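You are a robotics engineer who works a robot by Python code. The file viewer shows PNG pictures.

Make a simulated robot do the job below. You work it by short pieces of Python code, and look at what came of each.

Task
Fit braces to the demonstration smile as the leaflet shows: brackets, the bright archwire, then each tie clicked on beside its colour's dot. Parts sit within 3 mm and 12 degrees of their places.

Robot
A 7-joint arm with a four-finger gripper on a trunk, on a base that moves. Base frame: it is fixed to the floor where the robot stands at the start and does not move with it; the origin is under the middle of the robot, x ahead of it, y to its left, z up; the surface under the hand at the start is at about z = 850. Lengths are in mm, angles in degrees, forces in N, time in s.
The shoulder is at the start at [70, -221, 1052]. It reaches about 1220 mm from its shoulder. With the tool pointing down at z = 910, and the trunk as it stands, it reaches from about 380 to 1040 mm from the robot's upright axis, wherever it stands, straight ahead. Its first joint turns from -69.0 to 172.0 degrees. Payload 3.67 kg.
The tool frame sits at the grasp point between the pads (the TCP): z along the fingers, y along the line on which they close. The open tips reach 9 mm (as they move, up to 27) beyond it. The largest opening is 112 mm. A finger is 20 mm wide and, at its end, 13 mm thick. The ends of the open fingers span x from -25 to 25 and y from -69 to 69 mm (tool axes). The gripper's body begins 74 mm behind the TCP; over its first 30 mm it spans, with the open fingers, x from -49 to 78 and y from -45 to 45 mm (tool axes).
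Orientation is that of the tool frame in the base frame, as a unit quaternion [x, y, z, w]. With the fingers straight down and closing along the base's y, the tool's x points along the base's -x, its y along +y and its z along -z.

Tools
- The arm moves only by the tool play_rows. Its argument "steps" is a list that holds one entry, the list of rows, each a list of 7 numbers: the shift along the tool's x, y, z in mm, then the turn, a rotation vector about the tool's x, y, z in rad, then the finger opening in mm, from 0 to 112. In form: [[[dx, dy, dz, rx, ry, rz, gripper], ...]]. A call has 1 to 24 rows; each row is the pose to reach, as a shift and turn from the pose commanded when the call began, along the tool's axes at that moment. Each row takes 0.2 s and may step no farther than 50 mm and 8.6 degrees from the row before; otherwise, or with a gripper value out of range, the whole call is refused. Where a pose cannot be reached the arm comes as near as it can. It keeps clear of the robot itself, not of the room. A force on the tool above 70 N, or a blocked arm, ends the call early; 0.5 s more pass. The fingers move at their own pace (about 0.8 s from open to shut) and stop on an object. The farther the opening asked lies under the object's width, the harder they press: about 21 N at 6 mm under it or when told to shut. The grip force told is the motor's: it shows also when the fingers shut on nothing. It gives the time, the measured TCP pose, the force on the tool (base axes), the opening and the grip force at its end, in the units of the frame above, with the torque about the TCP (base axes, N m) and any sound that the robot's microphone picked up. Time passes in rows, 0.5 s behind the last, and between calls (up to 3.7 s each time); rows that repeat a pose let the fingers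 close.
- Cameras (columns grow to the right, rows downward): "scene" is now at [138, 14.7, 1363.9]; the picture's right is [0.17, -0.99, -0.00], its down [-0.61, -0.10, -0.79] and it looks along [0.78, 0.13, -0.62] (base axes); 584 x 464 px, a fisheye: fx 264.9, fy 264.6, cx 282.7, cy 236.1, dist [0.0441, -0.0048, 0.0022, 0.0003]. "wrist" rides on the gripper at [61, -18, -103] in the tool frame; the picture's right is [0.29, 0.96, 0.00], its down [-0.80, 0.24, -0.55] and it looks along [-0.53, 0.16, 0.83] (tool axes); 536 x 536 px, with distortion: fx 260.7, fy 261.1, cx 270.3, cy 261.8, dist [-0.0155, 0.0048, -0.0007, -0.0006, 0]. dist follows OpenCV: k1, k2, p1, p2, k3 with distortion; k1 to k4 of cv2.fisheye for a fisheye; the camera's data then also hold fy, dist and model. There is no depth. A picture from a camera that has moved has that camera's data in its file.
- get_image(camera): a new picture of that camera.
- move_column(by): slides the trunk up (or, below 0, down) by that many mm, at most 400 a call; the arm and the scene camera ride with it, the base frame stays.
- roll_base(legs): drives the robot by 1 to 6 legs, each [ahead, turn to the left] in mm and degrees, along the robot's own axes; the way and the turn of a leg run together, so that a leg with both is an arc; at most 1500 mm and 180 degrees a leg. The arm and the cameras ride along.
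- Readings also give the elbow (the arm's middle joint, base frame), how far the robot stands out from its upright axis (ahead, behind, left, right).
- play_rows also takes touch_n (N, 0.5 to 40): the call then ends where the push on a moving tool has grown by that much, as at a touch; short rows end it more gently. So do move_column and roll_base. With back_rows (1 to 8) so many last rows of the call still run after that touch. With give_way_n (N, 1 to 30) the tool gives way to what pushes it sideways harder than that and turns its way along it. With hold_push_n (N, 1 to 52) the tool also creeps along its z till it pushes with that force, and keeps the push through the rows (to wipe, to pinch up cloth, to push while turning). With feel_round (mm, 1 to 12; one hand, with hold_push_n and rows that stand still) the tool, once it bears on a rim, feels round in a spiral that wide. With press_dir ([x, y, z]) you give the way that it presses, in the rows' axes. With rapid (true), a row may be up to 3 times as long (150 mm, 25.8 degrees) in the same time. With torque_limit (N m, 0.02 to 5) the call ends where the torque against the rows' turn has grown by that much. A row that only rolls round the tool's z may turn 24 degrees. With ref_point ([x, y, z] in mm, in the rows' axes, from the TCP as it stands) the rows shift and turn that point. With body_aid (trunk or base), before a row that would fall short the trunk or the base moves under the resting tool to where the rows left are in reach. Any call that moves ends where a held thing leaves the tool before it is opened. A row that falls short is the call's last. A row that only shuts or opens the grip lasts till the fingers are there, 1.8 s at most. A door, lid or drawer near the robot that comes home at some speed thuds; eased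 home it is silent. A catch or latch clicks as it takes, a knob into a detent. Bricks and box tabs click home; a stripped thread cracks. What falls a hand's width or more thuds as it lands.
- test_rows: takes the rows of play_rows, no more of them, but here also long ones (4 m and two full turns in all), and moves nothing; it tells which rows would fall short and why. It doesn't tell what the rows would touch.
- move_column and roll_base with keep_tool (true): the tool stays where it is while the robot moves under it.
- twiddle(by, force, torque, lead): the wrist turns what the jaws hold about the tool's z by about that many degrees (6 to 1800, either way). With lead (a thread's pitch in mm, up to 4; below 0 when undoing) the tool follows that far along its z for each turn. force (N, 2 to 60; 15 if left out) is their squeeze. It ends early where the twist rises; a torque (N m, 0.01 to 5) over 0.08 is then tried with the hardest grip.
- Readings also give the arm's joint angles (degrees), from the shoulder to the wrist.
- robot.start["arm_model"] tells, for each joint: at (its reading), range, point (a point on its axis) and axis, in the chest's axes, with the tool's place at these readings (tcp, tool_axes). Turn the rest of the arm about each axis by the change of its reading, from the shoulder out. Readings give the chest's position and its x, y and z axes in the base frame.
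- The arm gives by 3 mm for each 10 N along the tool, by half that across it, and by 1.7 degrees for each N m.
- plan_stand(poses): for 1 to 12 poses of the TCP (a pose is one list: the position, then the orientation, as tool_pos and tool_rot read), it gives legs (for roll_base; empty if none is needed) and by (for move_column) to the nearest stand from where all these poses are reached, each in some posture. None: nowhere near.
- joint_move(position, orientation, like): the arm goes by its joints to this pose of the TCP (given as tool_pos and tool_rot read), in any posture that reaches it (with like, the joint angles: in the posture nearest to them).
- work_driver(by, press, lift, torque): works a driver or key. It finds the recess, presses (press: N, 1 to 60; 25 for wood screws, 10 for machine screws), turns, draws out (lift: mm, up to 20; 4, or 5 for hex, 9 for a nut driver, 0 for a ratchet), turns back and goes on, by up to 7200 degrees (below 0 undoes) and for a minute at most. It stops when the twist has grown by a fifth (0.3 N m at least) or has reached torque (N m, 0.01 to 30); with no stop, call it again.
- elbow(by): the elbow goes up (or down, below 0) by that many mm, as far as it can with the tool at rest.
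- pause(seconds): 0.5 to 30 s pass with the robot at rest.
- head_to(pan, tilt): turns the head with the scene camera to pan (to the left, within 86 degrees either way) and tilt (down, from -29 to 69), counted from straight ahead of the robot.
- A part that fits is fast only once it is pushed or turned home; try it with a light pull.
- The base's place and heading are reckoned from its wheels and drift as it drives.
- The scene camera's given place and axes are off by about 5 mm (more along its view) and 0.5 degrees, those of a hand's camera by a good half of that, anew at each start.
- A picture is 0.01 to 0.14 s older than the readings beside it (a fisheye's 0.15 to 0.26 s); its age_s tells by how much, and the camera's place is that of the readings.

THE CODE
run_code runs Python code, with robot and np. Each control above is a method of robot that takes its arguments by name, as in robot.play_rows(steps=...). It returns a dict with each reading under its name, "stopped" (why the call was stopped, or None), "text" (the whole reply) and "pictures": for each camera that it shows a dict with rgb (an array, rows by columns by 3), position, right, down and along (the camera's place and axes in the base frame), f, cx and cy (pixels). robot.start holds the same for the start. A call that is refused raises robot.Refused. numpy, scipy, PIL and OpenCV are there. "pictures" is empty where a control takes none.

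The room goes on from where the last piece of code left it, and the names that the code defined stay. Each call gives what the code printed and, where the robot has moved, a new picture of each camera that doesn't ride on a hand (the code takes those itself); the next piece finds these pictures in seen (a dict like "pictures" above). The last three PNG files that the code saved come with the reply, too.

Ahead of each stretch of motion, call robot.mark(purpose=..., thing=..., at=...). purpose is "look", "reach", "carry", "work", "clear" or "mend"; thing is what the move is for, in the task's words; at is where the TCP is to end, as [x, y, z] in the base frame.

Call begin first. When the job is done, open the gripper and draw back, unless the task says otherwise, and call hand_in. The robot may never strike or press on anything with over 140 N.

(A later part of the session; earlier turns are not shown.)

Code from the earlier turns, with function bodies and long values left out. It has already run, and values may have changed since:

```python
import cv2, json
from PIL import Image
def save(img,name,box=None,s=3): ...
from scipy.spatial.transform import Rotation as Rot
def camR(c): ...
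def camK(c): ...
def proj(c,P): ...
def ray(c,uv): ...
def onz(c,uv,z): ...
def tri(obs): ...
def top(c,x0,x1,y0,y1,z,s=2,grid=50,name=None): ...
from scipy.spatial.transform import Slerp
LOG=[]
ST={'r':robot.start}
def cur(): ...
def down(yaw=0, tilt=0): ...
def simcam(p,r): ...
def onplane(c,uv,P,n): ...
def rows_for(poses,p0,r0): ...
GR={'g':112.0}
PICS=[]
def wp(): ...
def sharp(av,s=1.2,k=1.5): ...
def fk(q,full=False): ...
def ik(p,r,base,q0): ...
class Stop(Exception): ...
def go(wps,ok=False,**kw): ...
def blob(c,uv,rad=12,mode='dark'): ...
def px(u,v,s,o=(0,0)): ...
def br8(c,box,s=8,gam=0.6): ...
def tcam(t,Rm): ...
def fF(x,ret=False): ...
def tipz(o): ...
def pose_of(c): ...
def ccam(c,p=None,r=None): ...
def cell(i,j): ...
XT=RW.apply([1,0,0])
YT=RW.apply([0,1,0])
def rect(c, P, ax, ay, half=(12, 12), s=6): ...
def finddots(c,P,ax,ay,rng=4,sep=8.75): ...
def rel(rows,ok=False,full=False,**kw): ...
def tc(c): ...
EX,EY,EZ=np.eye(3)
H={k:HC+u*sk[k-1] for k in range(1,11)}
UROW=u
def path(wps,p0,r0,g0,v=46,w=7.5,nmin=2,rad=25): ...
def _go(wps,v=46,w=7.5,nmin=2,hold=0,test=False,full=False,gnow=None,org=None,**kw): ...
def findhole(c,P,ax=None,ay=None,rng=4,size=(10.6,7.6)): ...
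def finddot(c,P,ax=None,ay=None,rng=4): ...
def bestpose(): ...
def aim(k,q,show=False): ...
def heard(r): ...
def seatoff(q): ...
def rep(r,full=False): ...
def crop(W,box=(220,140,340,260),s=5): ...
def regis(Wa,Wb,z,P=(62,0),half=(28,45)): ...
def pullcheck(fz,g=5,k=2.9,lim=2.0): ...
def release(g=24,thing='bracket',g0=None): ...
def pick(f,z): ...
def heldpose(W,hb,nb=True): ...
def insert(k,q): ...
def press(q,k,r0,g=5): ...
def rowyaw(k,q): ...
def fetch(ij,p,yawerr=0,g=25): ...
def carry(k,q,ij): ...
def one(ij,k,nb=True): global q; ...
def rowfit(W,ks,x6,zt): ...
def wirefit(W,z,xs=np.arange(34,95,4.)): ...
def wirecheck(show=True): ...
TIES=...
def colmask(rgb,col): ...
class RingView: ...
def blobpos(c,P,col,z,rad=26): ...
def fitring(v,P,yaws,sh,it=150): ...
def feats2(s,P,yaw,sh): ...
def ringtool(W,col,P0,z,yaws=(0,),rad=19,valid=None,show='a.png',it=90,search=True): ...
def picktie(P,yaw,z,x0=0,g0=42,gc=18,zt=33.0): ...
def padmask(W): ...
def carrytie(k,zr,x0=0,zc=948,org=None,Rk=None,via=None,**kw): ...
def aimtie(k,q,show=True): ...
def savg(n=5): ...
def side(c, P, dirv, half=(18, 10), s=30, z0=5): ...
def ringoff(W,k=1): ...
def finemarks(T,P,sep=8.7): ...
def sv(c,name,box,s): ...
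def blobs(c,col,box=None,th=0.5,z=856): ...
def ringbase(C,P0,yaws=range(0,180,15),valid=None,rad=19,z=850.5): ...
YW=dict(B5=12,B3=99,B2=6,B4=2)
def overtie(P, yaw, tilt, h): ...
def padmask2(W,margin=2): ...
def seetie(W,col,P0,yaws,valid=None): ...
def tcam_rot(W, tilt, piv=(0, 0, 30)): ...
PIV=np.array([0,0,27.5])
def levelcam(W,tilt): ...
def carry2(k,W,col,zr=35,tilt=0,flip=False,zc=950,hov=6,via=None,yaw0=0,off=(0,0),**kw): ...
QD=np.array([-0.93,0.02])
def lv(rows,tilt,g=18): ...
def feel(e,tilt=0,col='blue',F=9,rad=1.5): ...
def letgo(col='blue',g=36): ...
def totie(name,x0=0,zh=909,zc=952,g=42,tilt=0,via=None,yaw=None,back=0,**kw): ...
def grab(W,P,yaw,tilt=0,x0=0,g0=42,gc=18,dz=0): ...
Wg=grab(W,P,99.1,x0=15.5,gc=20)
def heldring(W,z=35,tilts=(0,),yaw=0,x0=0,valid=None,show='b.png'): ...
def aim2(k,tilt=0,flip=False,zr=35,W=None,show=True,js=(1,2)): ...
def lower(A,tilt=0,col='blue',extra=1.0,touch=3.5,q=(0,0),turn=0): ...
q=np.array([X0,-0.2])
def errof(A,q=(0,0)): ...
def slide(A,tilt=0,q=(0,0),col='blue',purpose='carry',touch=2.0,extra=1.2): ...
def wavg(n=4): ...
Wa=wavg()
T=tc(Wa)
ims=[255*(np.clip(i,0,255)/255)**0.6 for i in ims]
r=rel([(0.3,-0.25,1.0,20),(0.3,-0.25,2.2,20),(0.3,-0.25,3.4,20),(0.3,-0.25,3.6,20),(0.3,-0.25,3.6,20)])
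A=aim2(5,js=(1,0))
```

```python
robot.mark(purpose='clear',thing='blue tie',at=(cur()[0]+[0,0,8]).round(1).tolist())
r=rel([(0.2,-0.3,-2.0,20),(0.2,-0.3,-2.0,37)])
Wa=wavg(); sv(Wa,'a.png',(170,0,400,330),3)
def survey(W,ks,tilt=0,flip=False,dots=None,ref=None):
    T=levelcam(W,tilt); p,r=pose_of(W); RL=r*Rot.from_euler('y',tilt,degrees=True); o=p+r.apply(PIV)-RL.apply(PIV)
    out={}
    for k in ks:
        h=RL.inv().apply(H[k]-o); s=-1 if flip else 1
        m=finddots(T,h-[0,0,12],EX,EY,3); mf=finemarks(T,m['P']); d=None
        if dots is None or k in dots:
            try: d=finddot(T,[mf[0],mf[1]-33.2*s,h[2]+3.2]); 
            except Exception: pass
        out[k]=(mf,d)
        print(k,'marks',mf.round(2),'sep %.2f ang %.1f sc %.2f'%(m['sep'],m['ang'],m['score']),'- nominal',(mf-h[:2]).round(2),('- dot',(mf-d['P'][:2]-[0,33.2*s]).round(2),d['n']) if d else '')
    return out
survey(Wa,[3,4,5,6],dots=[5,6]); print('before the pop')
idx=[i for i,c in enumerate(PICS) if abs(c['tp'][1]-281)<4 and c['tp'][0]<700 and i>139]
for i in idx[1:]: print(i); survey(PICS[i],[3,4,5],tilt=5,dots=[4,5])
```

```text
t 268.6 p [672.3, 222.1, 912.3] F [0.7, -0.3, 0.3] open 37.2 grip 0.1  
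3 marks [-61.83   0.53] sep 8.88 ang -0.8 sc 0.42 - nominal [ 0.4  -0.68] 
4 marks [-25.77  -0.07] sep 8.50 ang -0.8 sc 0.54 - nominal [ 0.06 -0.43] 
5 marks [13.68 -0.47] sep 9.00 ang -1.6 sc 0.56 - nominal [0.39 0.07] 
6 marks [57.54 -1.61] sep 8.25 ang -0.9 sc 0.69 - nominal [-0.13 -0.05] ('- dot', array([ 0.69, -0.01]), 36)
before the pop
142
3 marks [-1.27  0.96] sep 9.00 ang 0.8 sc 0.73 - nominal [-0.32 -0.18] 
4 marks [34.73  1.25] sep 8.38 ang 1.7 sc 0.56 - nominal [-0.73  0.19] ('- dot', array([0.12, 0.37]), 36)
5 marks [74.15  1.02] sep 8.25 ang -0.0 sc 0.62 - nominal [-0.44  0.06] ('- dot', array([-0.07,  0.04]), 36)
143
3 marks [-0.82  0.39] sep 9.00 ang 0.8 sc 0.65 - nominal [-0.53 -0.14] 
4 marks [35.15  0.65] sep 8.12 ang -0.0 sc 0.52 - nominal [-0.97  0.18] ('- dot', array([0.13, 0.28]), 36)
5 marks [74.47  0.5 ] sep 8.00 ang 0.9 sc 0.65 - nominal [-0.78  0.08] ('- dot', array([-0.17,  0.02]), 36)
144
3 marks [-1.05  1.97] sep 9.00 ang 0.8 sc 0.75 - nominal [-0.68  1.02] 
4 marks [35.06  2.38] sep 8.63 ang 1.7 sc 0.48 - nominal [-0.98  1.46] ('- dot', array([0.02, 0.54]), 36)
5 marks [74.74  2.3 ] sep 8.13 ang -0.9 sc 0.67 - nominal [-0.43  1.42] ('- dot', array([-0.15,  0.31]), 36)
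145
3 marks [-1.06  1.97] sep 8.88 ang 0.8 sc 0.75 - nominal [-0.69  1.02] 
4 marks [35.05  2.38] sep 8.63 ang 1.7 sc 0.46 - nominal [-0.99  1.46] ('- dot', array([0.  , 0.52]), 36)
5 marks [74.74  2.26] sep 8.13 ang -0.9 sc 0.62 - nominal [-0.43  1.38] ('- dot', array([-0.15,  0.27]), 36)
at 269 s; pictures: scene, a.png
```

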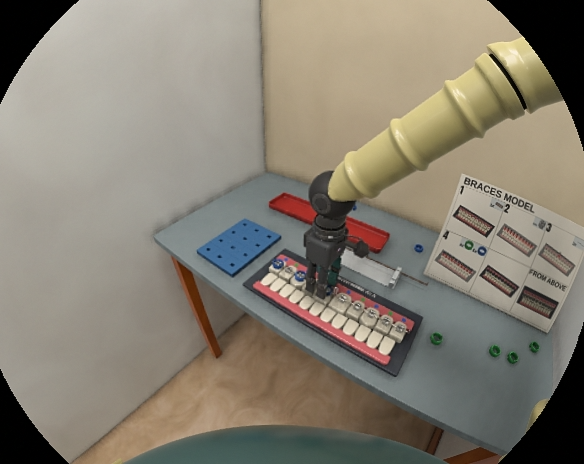

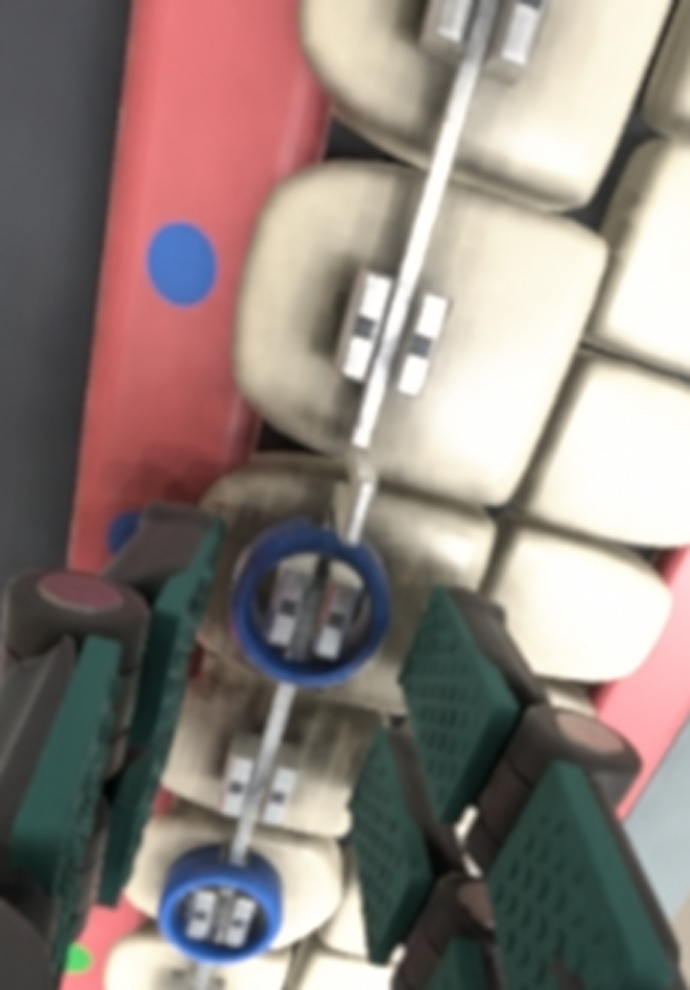

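```python
EDGE=np.array([24.0,-14.5,30.3])
def toedge(k,W,dxy=(0,0),gap=3.5,tilt=12,flip=False,lift=True):
    p,r=pose_of(W); Rk=down(-97.8 if flip else 82.2,tilt)
    top_=H[k]+[dxy[0],dxy[1],12+gap]; tg=top_-Rk.apply(EDGE)
    robot.mark(purpose='mend',thing='bracket',at=(tg-[0,0,gap]).round(1).tolist())
    sl=Slerp([0,1],Rot.concatenate([r,Rk]))
    return go([(p+[0,0,12],r,GR['g']),(0.5*(p+tg)+[0,0,11],sl(0.6),24),(tg+[0,0,3],Rk,16),(tg,Rk,16)],org=(p,r),v=14,w=4)
r=toedge(5,Wa)
W=wavg(3); sv(W,'a.png',(170,20,370,280),4)
def edgeaim(W,k,flip=False):
    C=ccam(W); p,r=pose_of(W); e=p+r.apply(EDGE); s=-1 if flip else 1
    m=finddots(C,H[k+s]+[0,0,12],XT,YT,4); d=finddot(C,H[k+s]-YT*33.2+[0,0,-3.2],XT,YT,5)
    off=m['P']-(H[k+s]+[0,0,12]); od=d['P']-(H[k+s]-YT*33.2+[0,0,-3.2])
    v=r.inv().apply(H[k]+[0,0,12]+0.5*(off+od)-e); print('offsets',off,od,'edge->bracket (base)',H[k]+[0,0,12]+0.5*(off+od)-e)
    im=np.clip(W['rgb'],0,255).astype(np.uint8)[20:280,170:370]; im=cv2.resize(im,None,fx=4,fy=4,interpolation=cv2.INTER_CUBIC)
    for P_,c_ in ((e,(255,0,0)),(H[k]+[0,0,12]+0.5*(off+od),(255,255,0))):
        u=(proj(C,P_).ravel()-[170,20]+0.5)*4; cv2.circle(im,(int(u[0]),int(u[1])),4,c_,-1)
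    Image.fromarray(im).save('a.png'); return H[k]+[0,0,12]+0.5*(off+od)-e,r
dv,rr_=edgeaim(W,5)
```

```text
t 270.8 p [658.8, 227.7, 925.0] F [-0.6, 0.4, -0.2] open 15.5 grip 0.0  
offsets [-0.08  0.77  0.  ] [-0.23  0.88  0.  ] edge->bracket (base) [ 0.46  0.38 -4.15]
at 271 s; pictures: scene, a.png
```

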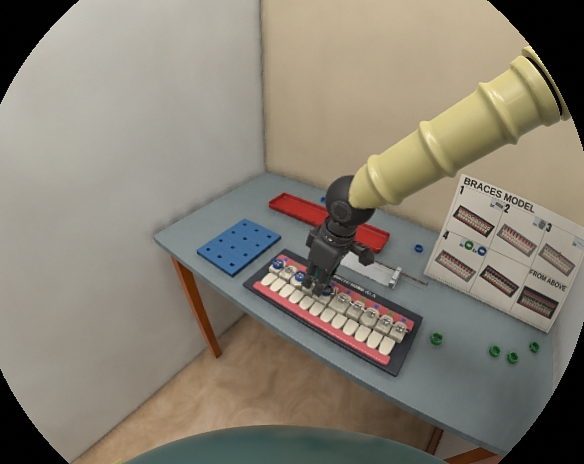

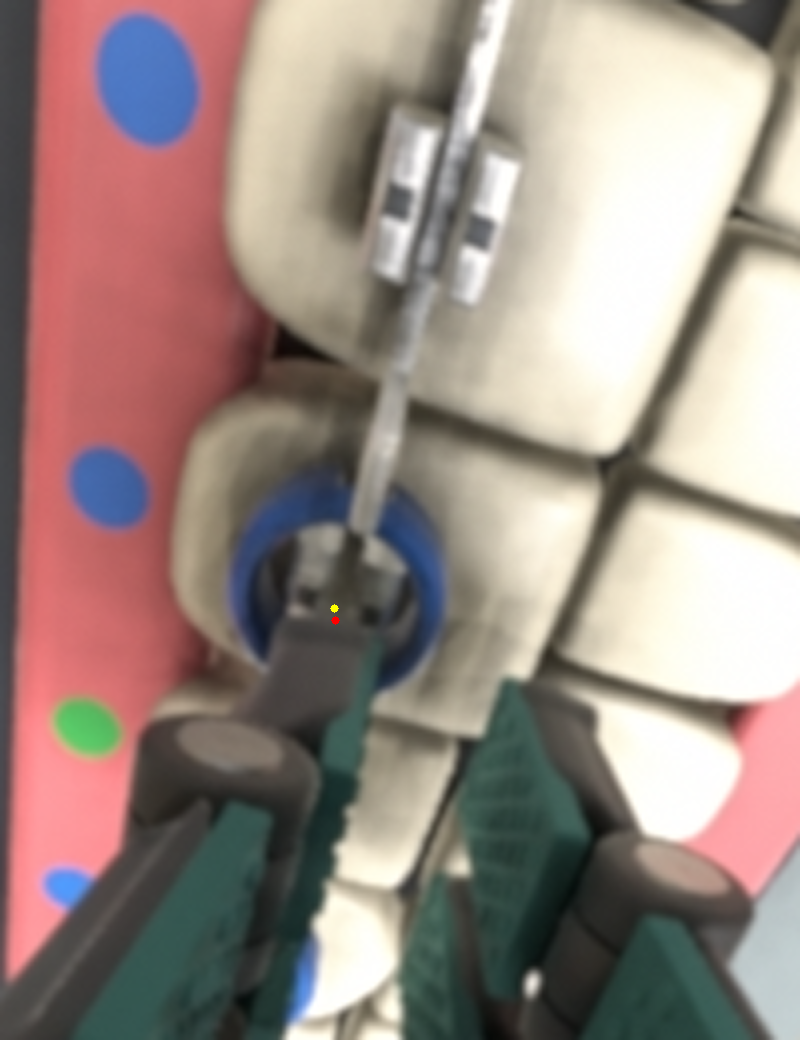

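```python
def edgepress(dv,rr_,F=8):
    robot.mark(purpose='mend',thing='bracket',at=(cur()[0]+dv).round(1).tolist())
    g=-dv[2]; zs=[g*0.45,g-1.0,g-0.3,g+0.4,g+1.1,g+1.8,g+2.5,g+3.2,g+3.9,g+4.6,g+5.3]
    return rel([(*rr_.inv().apply([dv[0],dv[1],-z]),16) for z in zs],touch_n=F,full=True)
r=edgepress(dv,rr_)
W=wavg(2); dv,rr_=edgeaim(W,5)
```

```text
clock: 272.9
tool_pos: [660.1, 229.5, 921.3]
tool_rot: [-0.653, 0.75, 0.07, 0.078]
contact_force: [-0.1, 1.0, 1.4]
ft_torque: [0.0, 0.02, 0.03]
opening: 15.5
grip_force: 0.1
joint angles: [149.5, 13.9, 36.4, 128.3, -44.8, -30.2, 2.7]
elbow: [593.7, -154.6, 1478.0]
joints allow a turn about the tool's z of: [190.0, -200.0]
trunk travel left (down, up): [-500.0, 340.0]
robot x, y, heading: [147.0, 26.2, 20.7]
stands out: [591.0, 280.0, 300.0, 414.0]
chest position: [149.3, 26.1, 1050.6]
chest axes: [[0.9357, 0.3527, -0.0002], [-0.3527, 0.9357, 0.0008], [0.0005, -0.0007, 1.0]]
head pan, tilt: [9.8, 38.1]
heard: snap
stops so far: 1
stopped in row 8: the force on the tool changed by as much as was asked; the commanded pose now lies on the row's line, as far along as the tool got
offsets [0.54 1.63 0.  ] [0.55 1.74 0.  ] edge->bracket (base) [-0.49 -0.16 -0.12]
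at 273 s; pictures: scene, a.png
```

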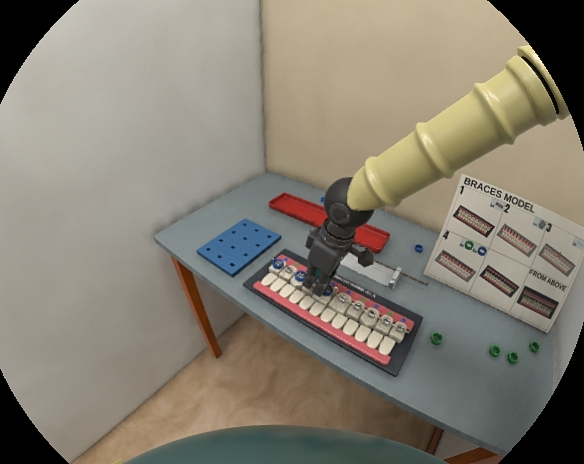

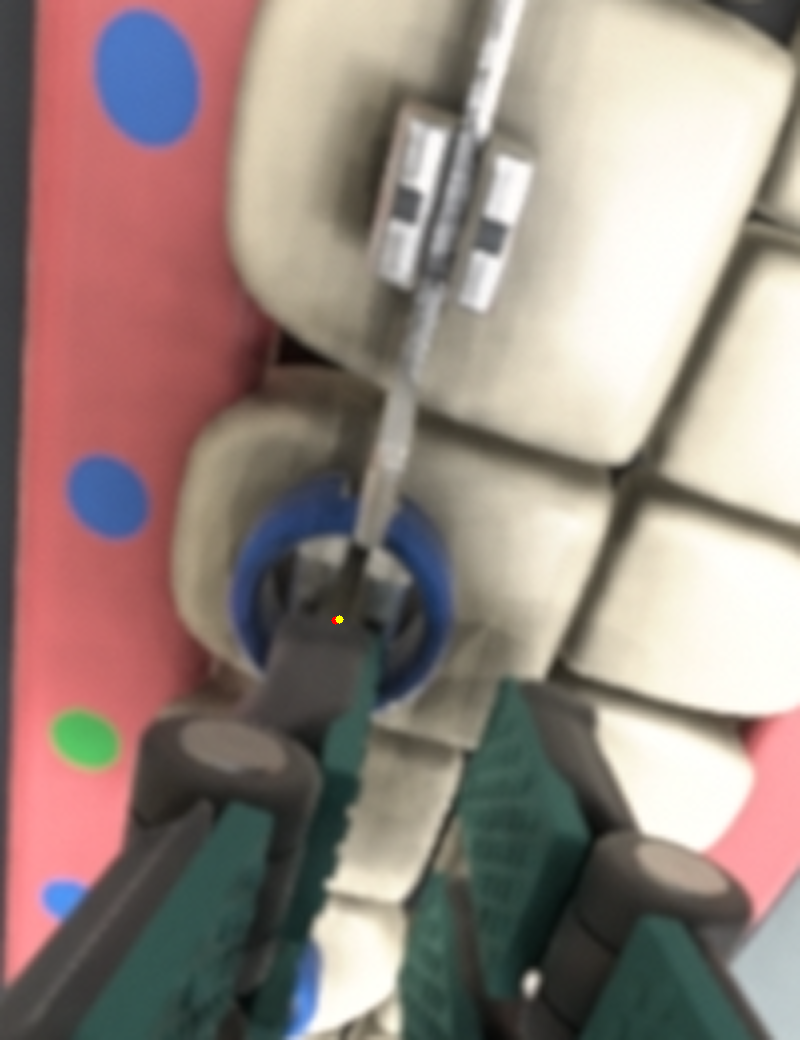

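```python
def hopedge(k,W,tilt=12,dx=0,gap=3.5,up=7):
    p,r=pose_of(W); Rk=down(82.2,tilt); tg=H[k]+[0.3,1.0,12+gap]+dx*XT-Rk.apply(EDGE)
    robot.mark(purpose='mend',thing='bracket',at=(tg-[0,0,gap]).round(1).tolist())
    d=tg-p; d[2]=0; u=d/np.linalg.norm(d)
    return go([(p+[0,0,up-1],r,16),(p+u*8+[0,0,up+3],r,16),(tg-u*8+[0,0,up-1],Rk,16),(tg,Rk,16)],org=(p,r),v=24,w=4)
r=hopedge(3,W)
W=wavg(2); dv,rr_=edgeaim(W,3)
assert not heard(r) and np.hypot(*dv[:2])<4 and 1<-dv[2]<8
r=edgepress(dv,rr_)
W=wavg(2); dv,rr_=edgeaim(W,3)
```

```text
t 274.8 p [667.2, 302.7, 925.4] F [-0.7, 0.1, -0.3] open 15.5 grip 0.1  
offsets [-0.74  0.61  0.  ] [-0.74  0.85  0.  ] edge->bracket (base) [ 1.57  0.75 -3.99]
clock: 277.3
tool_pos: [670.6, 303.3, 921.0]
tool_rot: [-0.654, 0.75, 0.069, 0.077]
contact_force: [0.2, 0.4, 1.8]
ft_torque: [-0.02, -0.01, 0.0]
opening: 15.5
grip_force: 0.1
joint angles: [145.4, 8.2, 40.3, 120.0, -41.4, -32.3, 2.7]
elbow: [604.8, -94.3, 1463.2]
joints allow a turn about the tool's z of: [150.0, -200.0]
trunk travel left (down, up): [-500.0, 340.0]
robot x, y, heading: [147.0, 26.2, 20.6]
stands out: [629.0, 280.0, 300.0, 362.0]
chest position: [149.0, 26.7, 1050.6]
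chest axes: [[0.9358, 0.3525, -0.0001], [-0.3525, 0.9358, 0.0001], [0.0001, -0.0001, 1.0]]
head pan, tilt: [9.8, 38.1]
heard: snap
stops so far: 1
stopped in row 10: the force on the tool changed by as much as was asked; the commanded pose now lies on the row's line, as far along as the tool got
offsets [-0.07  0.89  0.  ] [-0.12  1.04  0.  ] edge->bracket (base) [-1.38 -0.39  0.12]
at 277 s; pictures: scene, a.png
```

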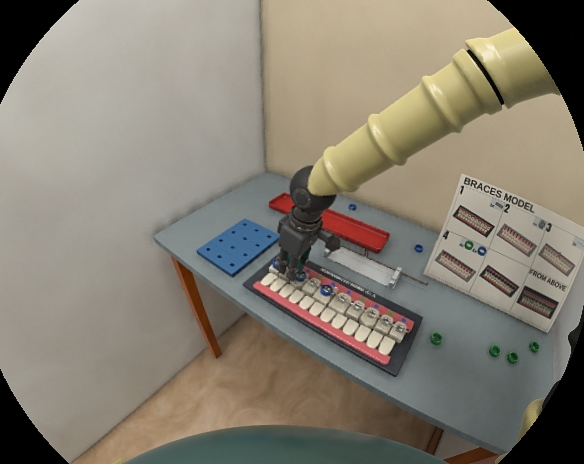

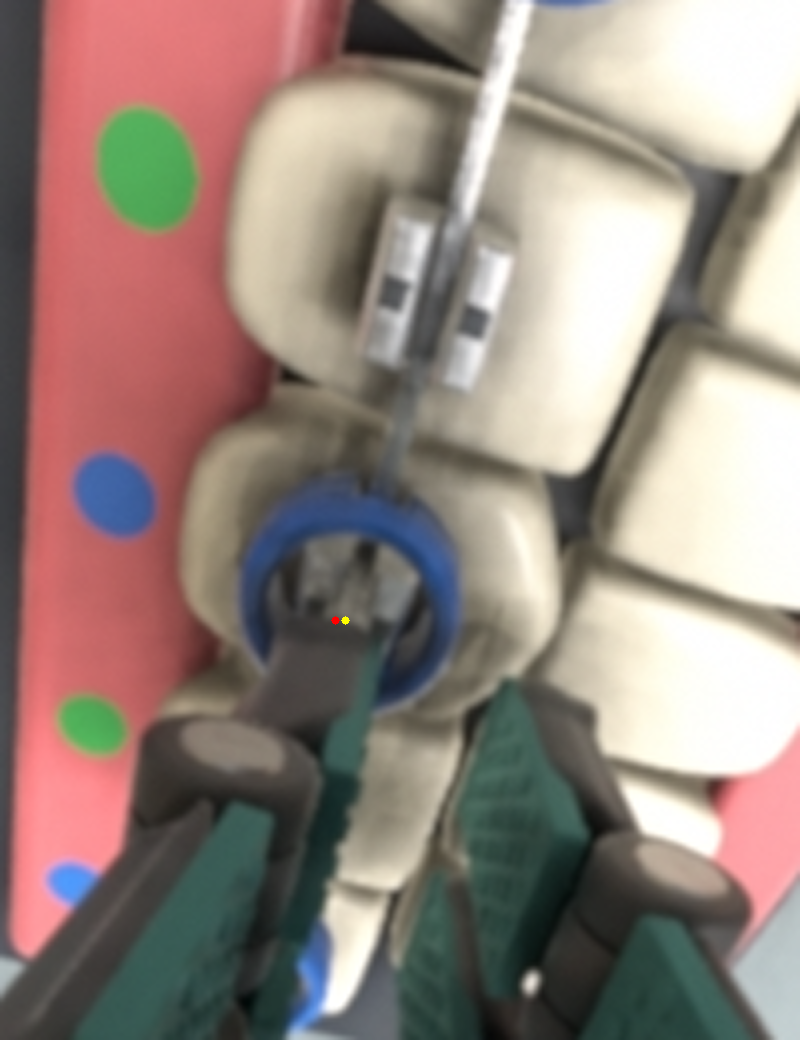

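```python
r=hopedge(1,W,tilt=20,dx=3,gap=4.5,up=8)
W=wavg(2); dv,rr_=edgeaim(W,1)
```

```text
t 279.0 p [677.6, 362.9, 927.4] F [0.3, 0.7, 1.3] open 15.5 grip 0.0  
offsets [-0.48 -0.25  0.  ] [-0.3   0.25  0.  ] edge->bracket (base) [ 0.22  4.2  -3.74]
at 279 s; pictures: scene, a.png
```

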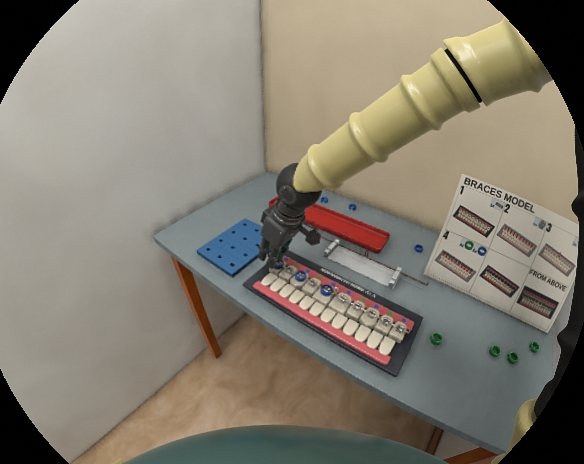

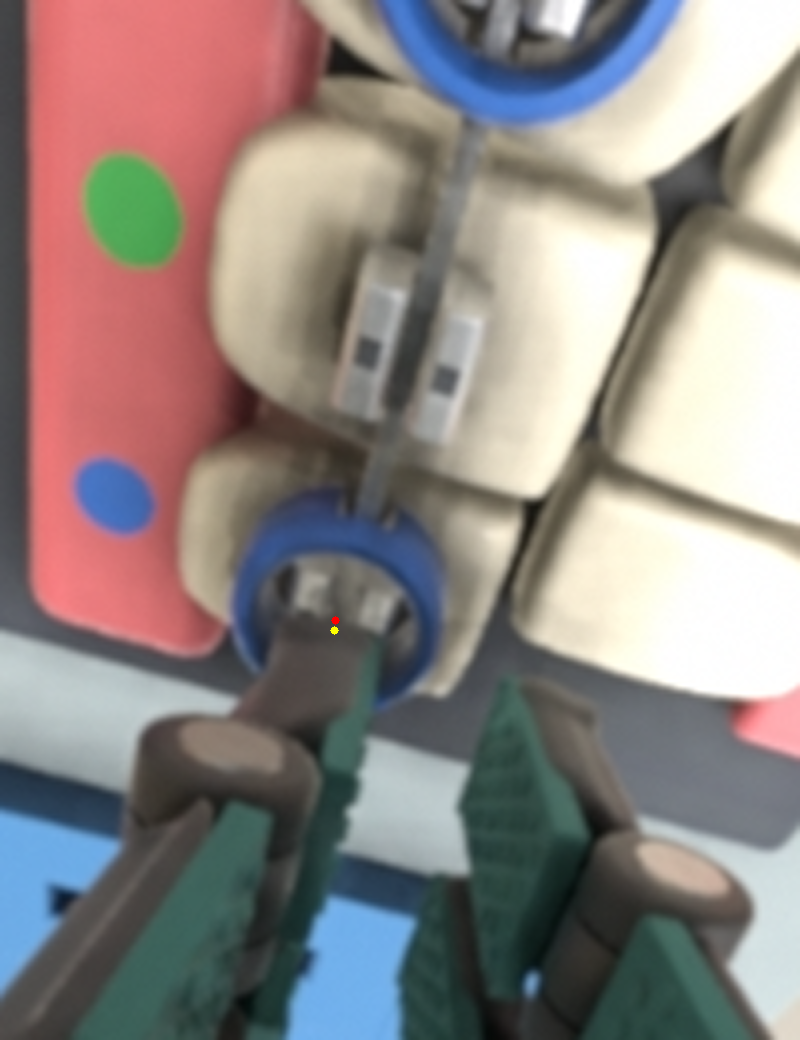

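```python
r=edgepress(dv+3*XT,rr_)
W=wavg(2); dv,rr_=edgeaim(W,1)
```

```text
clock: 281.9
tool_pos: [679.3, 365.7, 923.5]
tool_rot: [-0.648, 0.742, 0.115, 0.132]
contact_force: [-0.3, -0.8, 2.0]
ft_torque: [-0.05, -0.02, 0.01]
opening: 15.5
grip_force: 0.1
joint angles: [143.6, 5.1, 41.3, 116.5, -41.7, -24.4, 4.0]
elbow: [607.5, -59.9, 1455.7]
joints allow a turn about the tool's z of: [170.0, -200.0]
trunk travel left (down, up): [-500.0, 340.0]
robot x, y, heading: [147.0, 26.2, 20.6]
stands out: [650.0, 280.0, 300.0, 335.0]
chest position: [149.0, 26.6, 1050.6]
chest axes: [[0.9358, 0.3526, -0.0001], [-0.3526, 0.9358, 0.0002], [0.0001, -0.0002, 1.0]]
head pan, tilt: [9.8, 38.1]
heard: snap
stops so far: 1
stopped in row 11: the force on the tool changed by as much as was asked; the commanded pose now lies on the row's line, as far along as the tool got
offsets [0.96 0.12 0.  ] [1.19 0.67 0.  ] edge->bracket (base) [0.71 2.37 0.42]
at 282 s; pictures: scene, a.png
```

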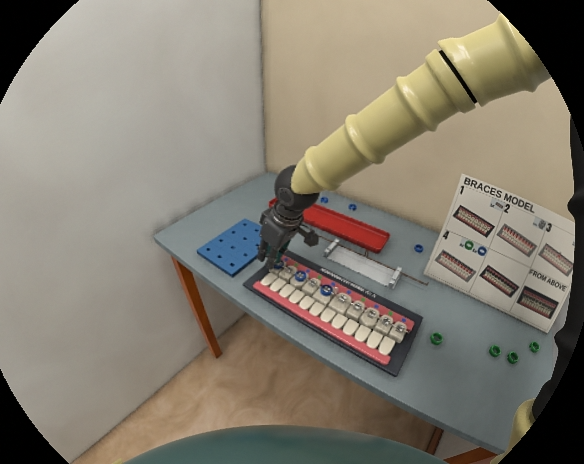

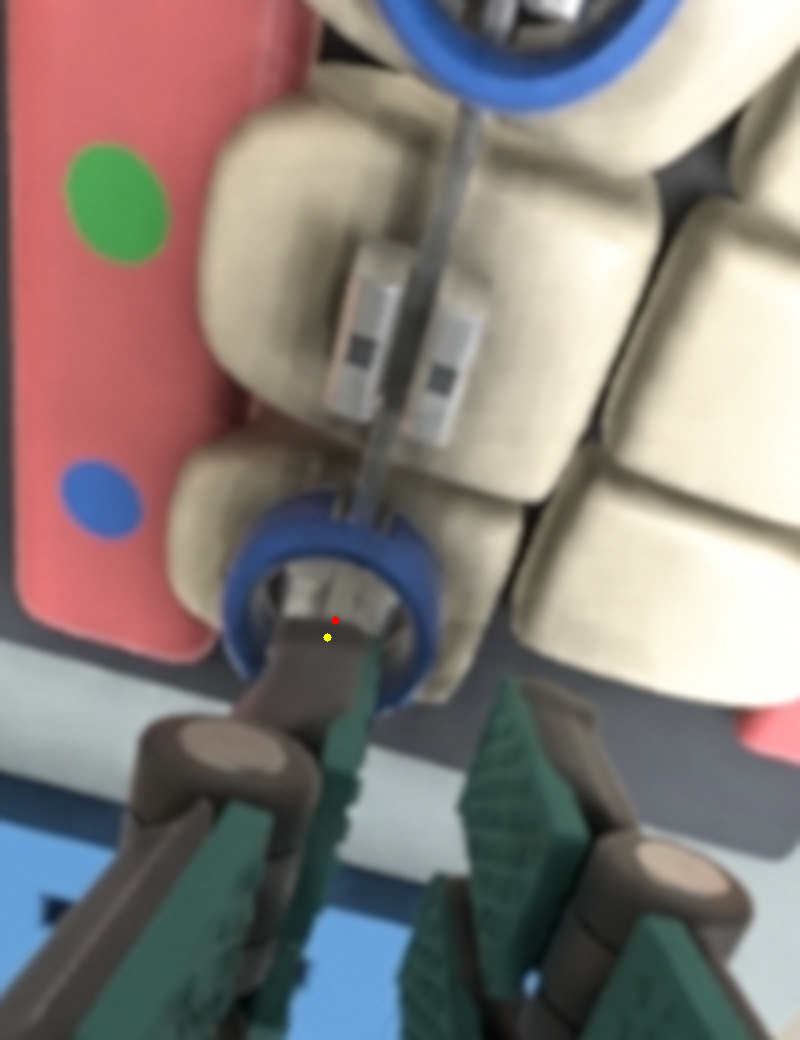

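```python
totie('B2',zh=912,zc=958,test=True)
r=totie('B2',zh=912,zc=958)
W=wp(); save(W['rgb'],'a.png',None,2)
for b in blobs(ccam(W),'B'): print(b)
```

```text
16 every row is in reach
t 285.5 p [1098.0, 391.8, 910.6] F [-0.5, -0.6, -0.1] open 42.1 grip 0.1  
[724.2, 97.5, 1199.4] [110.4, -7.9, 21.5, 34.0, -17.7, -77.9, 33.4]
(array([ 88., 150.]), 1643, array([1106.2,  282.9,  856. ]))
(array([268.5, 209. ]), 883, array([1099.3,  392.9,  856. ]))
at 286 s; pictures: scene, a.png
```

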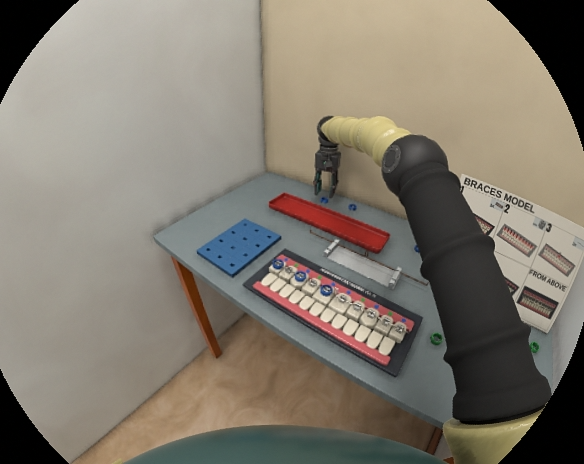

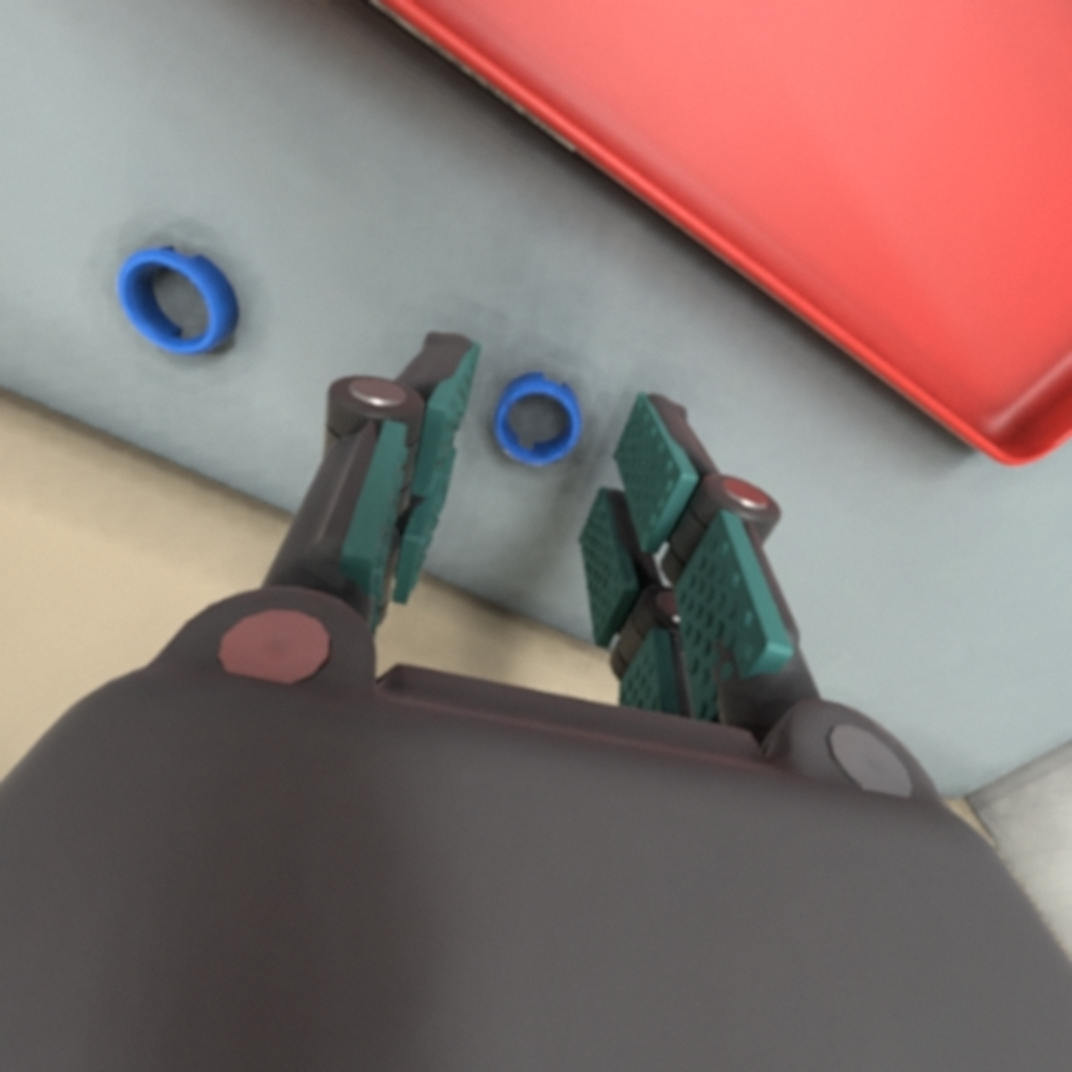

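```python
P4,y4=seetie(W,'B',TIES['B4'],[8]); TIES['B4']=tuple(P4[:2]); YW['B4']=y4
P,y_=seetie(W,'B',TIES['B2'],[6],padmask2(W))
assert abs(y_-6)<6
Wg=grab(W,P,y_)
o=heldring(Wg,34.5,(-4,0,4))
```

```text
ring [1106.66  282.79  849.5 ] yaw 5.4 cost [135.2  99.   92.5  96.7 104.  127.7]
ring [1099.86  393.22  849.5 ] yaw -0.9 cost [103.5  88.7  84.3  89.2 113.2  99.8]
Traceback (most recent call last):
  File "code146", line 4, in <module>
    assert abs(y_-6)<6
           ^^^^^^^^^^^
AssertionError
at 286 s; pictures: b.png
```

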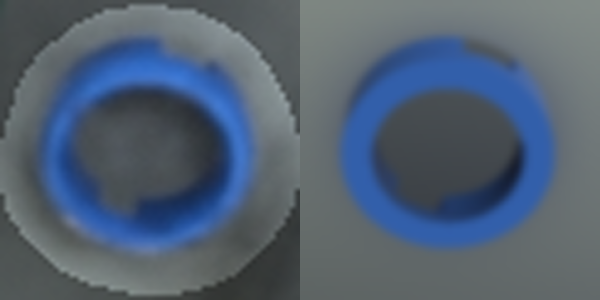

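```python
Wg=grab(W,P,y_)
o=heldring(Wg,34.5,(-4,0,4))
```

```text
shift [-1.82  1.2  26.97] turn [ 0.03 -0.16  7.11]
t 287.5 p [1098.8, 390.9, 882.5] F [0.26, 0.27, 0.25] open 26.3 grip 20.4  
-4 [-0.7  -0.06 34.5 ] -2.0 71.7
0 [-0.61 -0.   34.5 ] -3.1 82.8
4 [-0.42  0.   34.5 ] -3.6 106.7
at 288 s; pictures: scene, b.png
```

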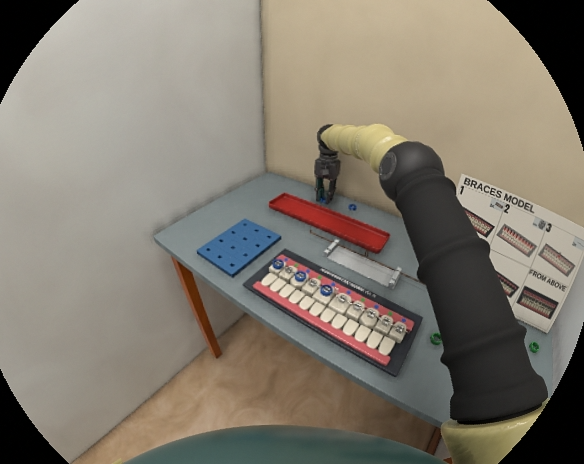

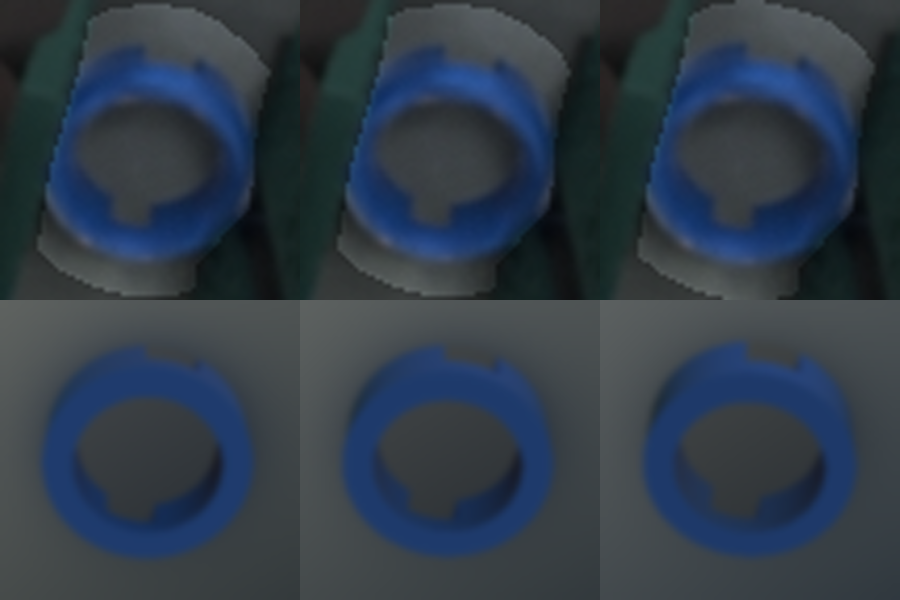

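```python
def closein(A,tilt=0,q=(0,0),col='blue',gap=1.6):
    e=A['dots']-QD-q; z=A['dz']-10-gap; print('closein',e,z)
    robot.mark(purpose='carry',thing=col+' tie',at=(cur()[0]+cur()[1].apply([e[0],e[1],A['dz']])).round(1).tolist())
    return rel(lv([(e[0]*0.65,e[1]*0.65,z*0.4),(e[0],e[1],z*0.8),(e[0],e[1],z)],tilt,GR['g']))
r=carry2(6,Wg,'blue',zr=34.6,yaw0=-2.5,off=tuple((-UROW*3)[:2]),hov=5); print(r['elbow'])
A=aim2(6,zr=34.6)
assert np.linalg.norm(A['dots'])<8 and abs(A['slope']+2.5)<2
r=closein(A)
A=aim2(6,zr=34.6); print(errof(A))
```

```text
t 291.2 p [666.8, 162.0, 926.6] F [0.5, 0.1, -0.1] open 26.3 grip 20.6  
[582.8, -168.8, 1484.6]
zt 52.00 vis 52.63 pose [-2.6  2.5] dots [-3.18  2.82] (36, 36) slope -2.08 marks [-3.12  2.82] [-3.17  2.87] sep 8.51 sc 0.83 tilt [-0.12  0.2 ]
closein [-2.25  2.8 ] 4.115600004946645
t 292.1 p [662.9, 163.6, 921.5] F [0.3, 0.0, -0.9] open 26.3 grip 20.1  
zt 46.75 vis 48.03 pose [-0.9 -1.7] dots [-1.21 -0.89] (36, 36) slope -2.07 marks [-1.33 -1.01] [-1.33 -0.89] sep 8.75 sc 0.50 tilt [-0.12  0.24]
[-0.51 -0.94]
at 292 s; pictures: scene, a.png
```

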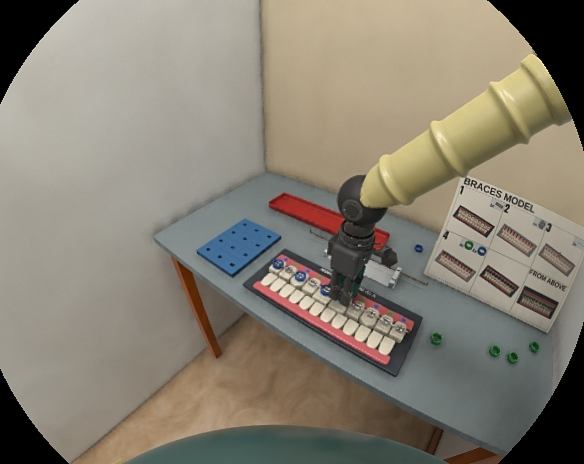

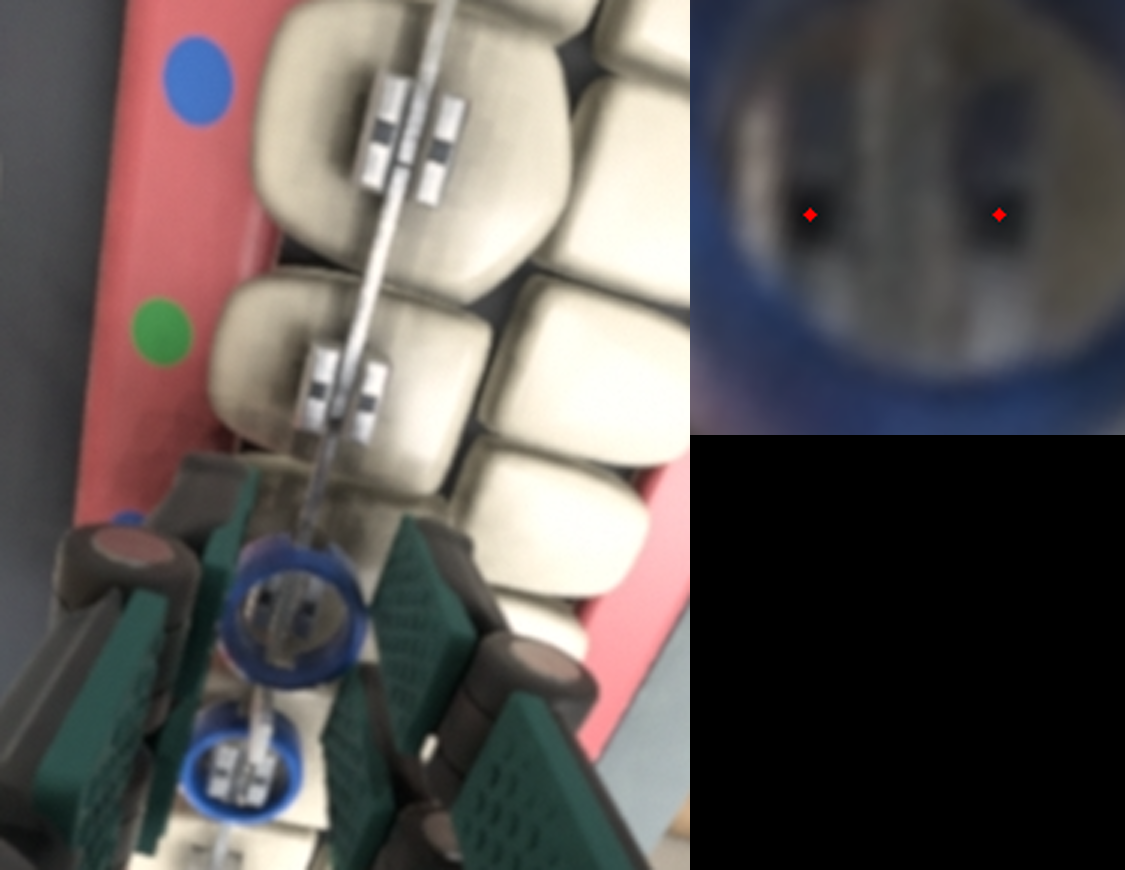

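```python
def slide(A,tilt=0,q=(0,0),col='blue',purpose='carry',touch=2.0,extra=2.0,gain=0.9):
    e=errof(A,q)*gain; dz=A['dz']; t=dz-10; print('e',e,'dz',dz)
    robot.mark(purpose=purpose,thing=col+' tie',at=(cur()[0]+cur()[1].apply([e[0],e[1],dz])).round(1).tolist())
    zs=[min(t-0.9,0.2),t-0.2,t+0.4,t+1.0,t+1.7,t+2.8,t+4.7,t+6.7,t+8.2,t+9.1,t+9.8,t+10.5,t+11.2,t+10+extra]
    return rel(lv([(e[0],e[1],z) for z in zs],tilt,GR['g']),touch_n=touch)
r=slide(A)
A=aim2(6,zr=34.6); print(errof(A))
```

```text
e [-0.46 -0.85] dz 10.787237269609882
t 294.3 p [664.2, 165.2, 917.7] F [1.1, -1.4, -1.0] open 26.3 grip 20.1 STOP stopped in row 8: the force on the tool changed  
zt 42.86 vis 43.03 pose [ 0.6 -1.2] dots [ 0.14 -0.17] (36, 36) slope -2.11 marks [-0.11 -0.36] [-0.1  -0.04] sep 8.63 sc 0.63 tilt [-0.2   0.23]
[ 0.75 -0.2 ]
at 294 s; pictures: scene, a.png
```

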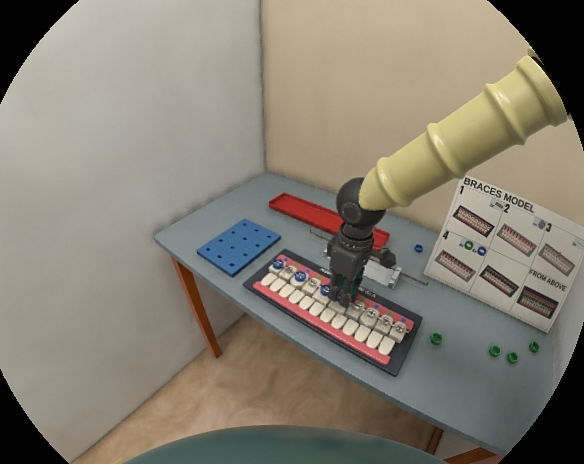

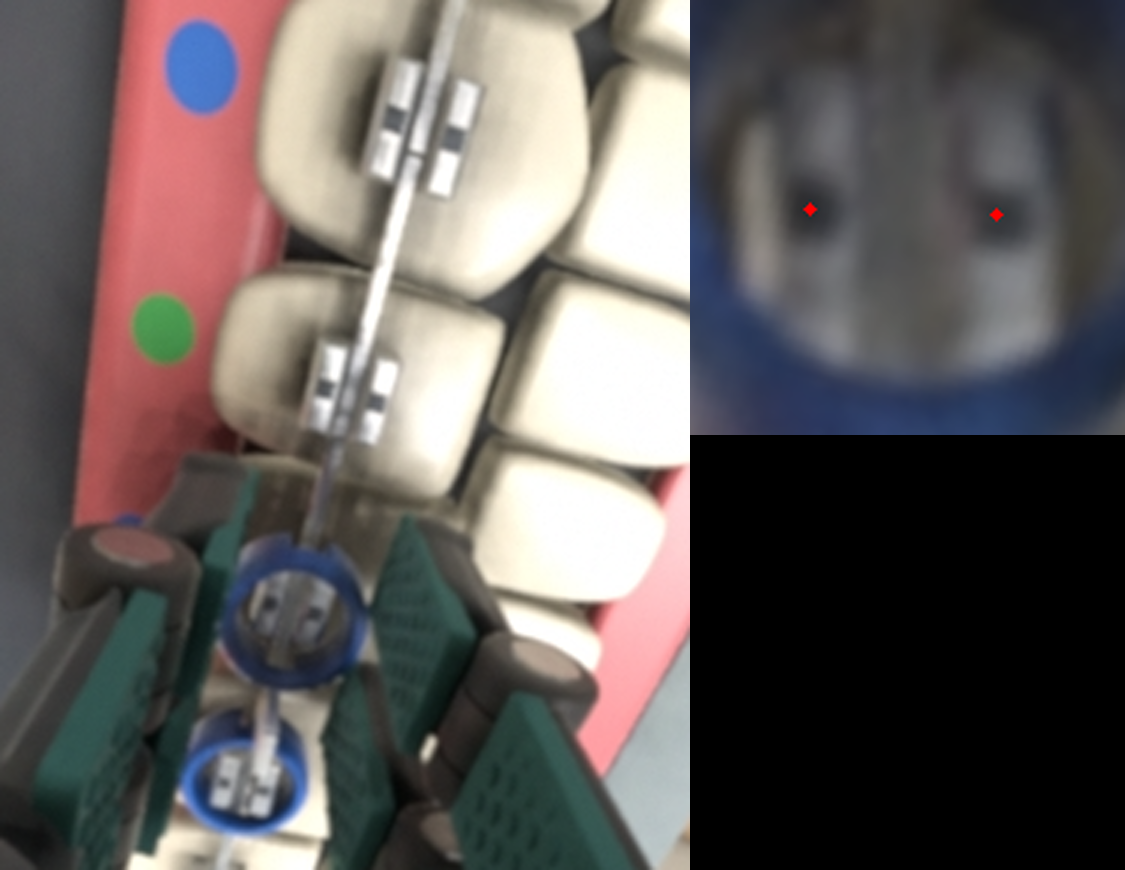

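```python
def home(A,tilt=0,q=(0,0),col='blue',touch=4.0,gain=0.8,extra=3.0,e=None):
    e=errof(A,q)*gain if e is None else np.array(e); dz=A['dz']; print('e',e,'dz',dz)
    robot.mark(purpose='work',thing=col+' tie',at=(cur()[0]+cur()[1].apply([e[0],e[1],dz])).round(1).tolist())
    n=max(int(np.ceil((dz-2)/1.6)),0); zs=[min(0.3,dz-1.6)]+list(np.linspace(0.3,dz-2,n+1)[1:])+list(np.arange(dz-1.2,dz+extra+0.01,0.7))
    return rel(lv([(e[0],e[1],z) for z in zs],tilt,GR['g']),touch_n=touch)
r=home(A)
A=aim2(6,zr=34.6); print(errof(A))
```

```text
e [ 0.6  -0.16] dz 6.3445751524312115
t 296.2 p [664.4, 165.9, 911.4] F [-0.7, -0.6, 1.0] open 26.3 grip 20.4 STOP stopped in row 7: the force on the tool changed  
zt 36.11 vis 37.00 pose [ 1.1 -0.8] dots [-0.03  0.36] (36, 36) slope -2.07 marks [0.03 0.36] [0.   0.39] sep 8.75 sc 0.64 tilt [-0.03  0.17]
[0.79 0.36]
at 296 s; pictures: scene, a.png
```

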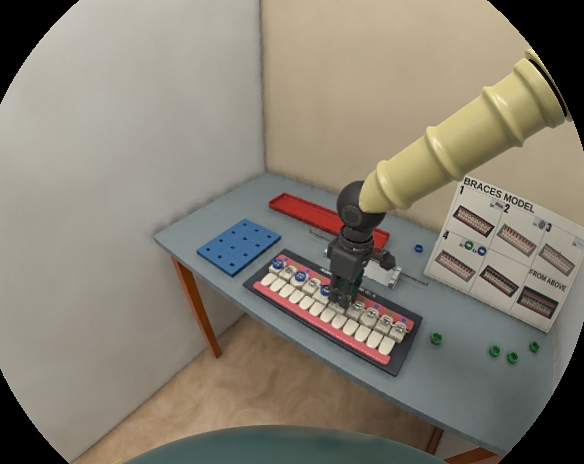

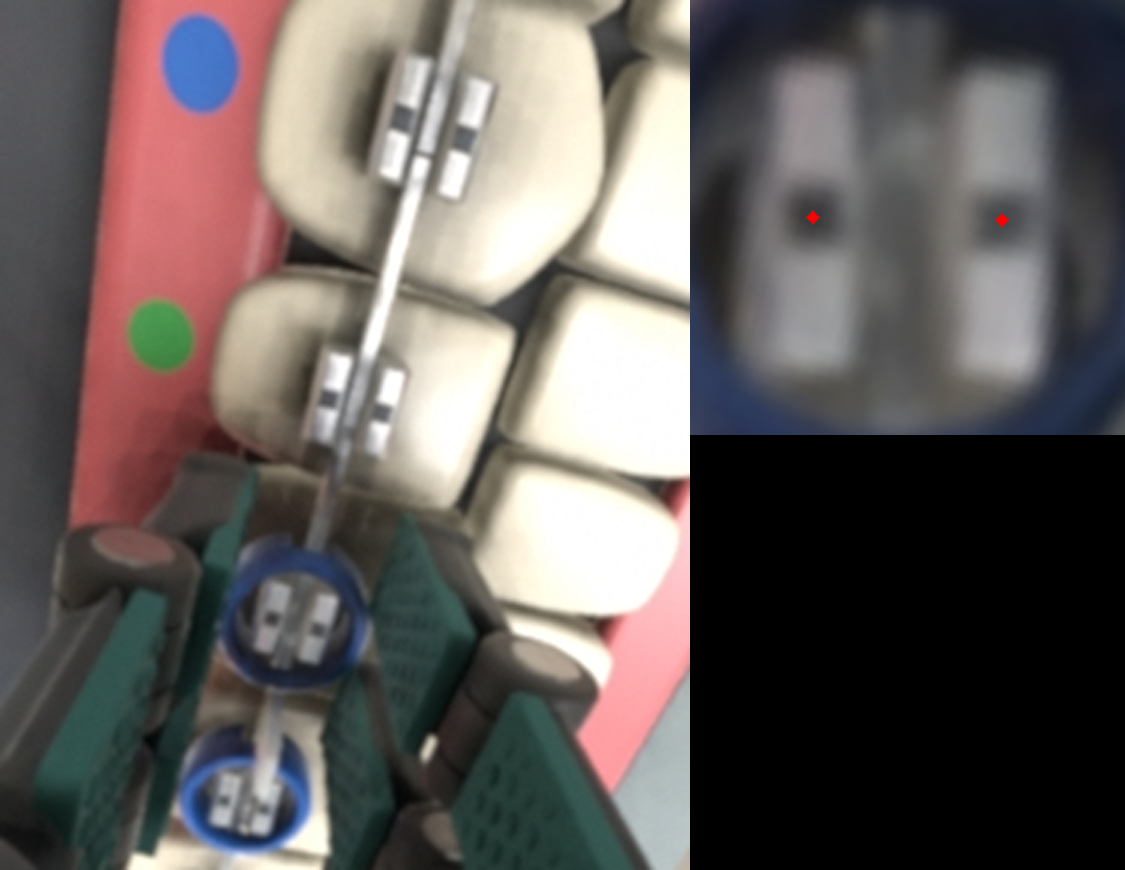

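```python
def nudge(A,tilt=0,q=(0,0),col='blue',F=6.0,over=0.35,e=None):
    e=errof(A,q) if e is None else np.array(e); u=e/max(np.linalg.norm(e),0.3)
    f0=ST['r'].get('mean force',ST['r']['contact_force'])[2]; z=lambda f:(f-f0)/2.9
    robot.mark(purpose='work',thing=col+' tie',at=(cur()[0]+cur()[1].apply([e[0],e[1],0])).round(1).tolist())
    rows=[(*(0.4*e),z(0.5)),(*(0.7*e),z(2.5)),(*(e),z(4)),(*(e+0.5*over*u),z(F-1)),(*(e+over*u),z(F)),(*(e+over*u),z(F))]
    return rel(lv(rows,tilt,GR['g']))
r=nudge(A)
A=aim2(6,zr=34.6); print(errof(A))
```

```text
t 297.5 p [664.2, 163.7, 911.4] F [-0.2, -0.2, 3.2] open 26.3 grip 20.2  
zt 36.88 vis 36.90 pose [-1.1 -0.7] dots [-1.31 -0.54] (36, 36) slope -2.08 marks [-1.37 -0.42] [-1.41 -0.45] sep 8.75 sc 0.73 tilt [-0.09  0.13]
[-0.58 -0.47]
at 298 s; pictures: scene, a.png
```

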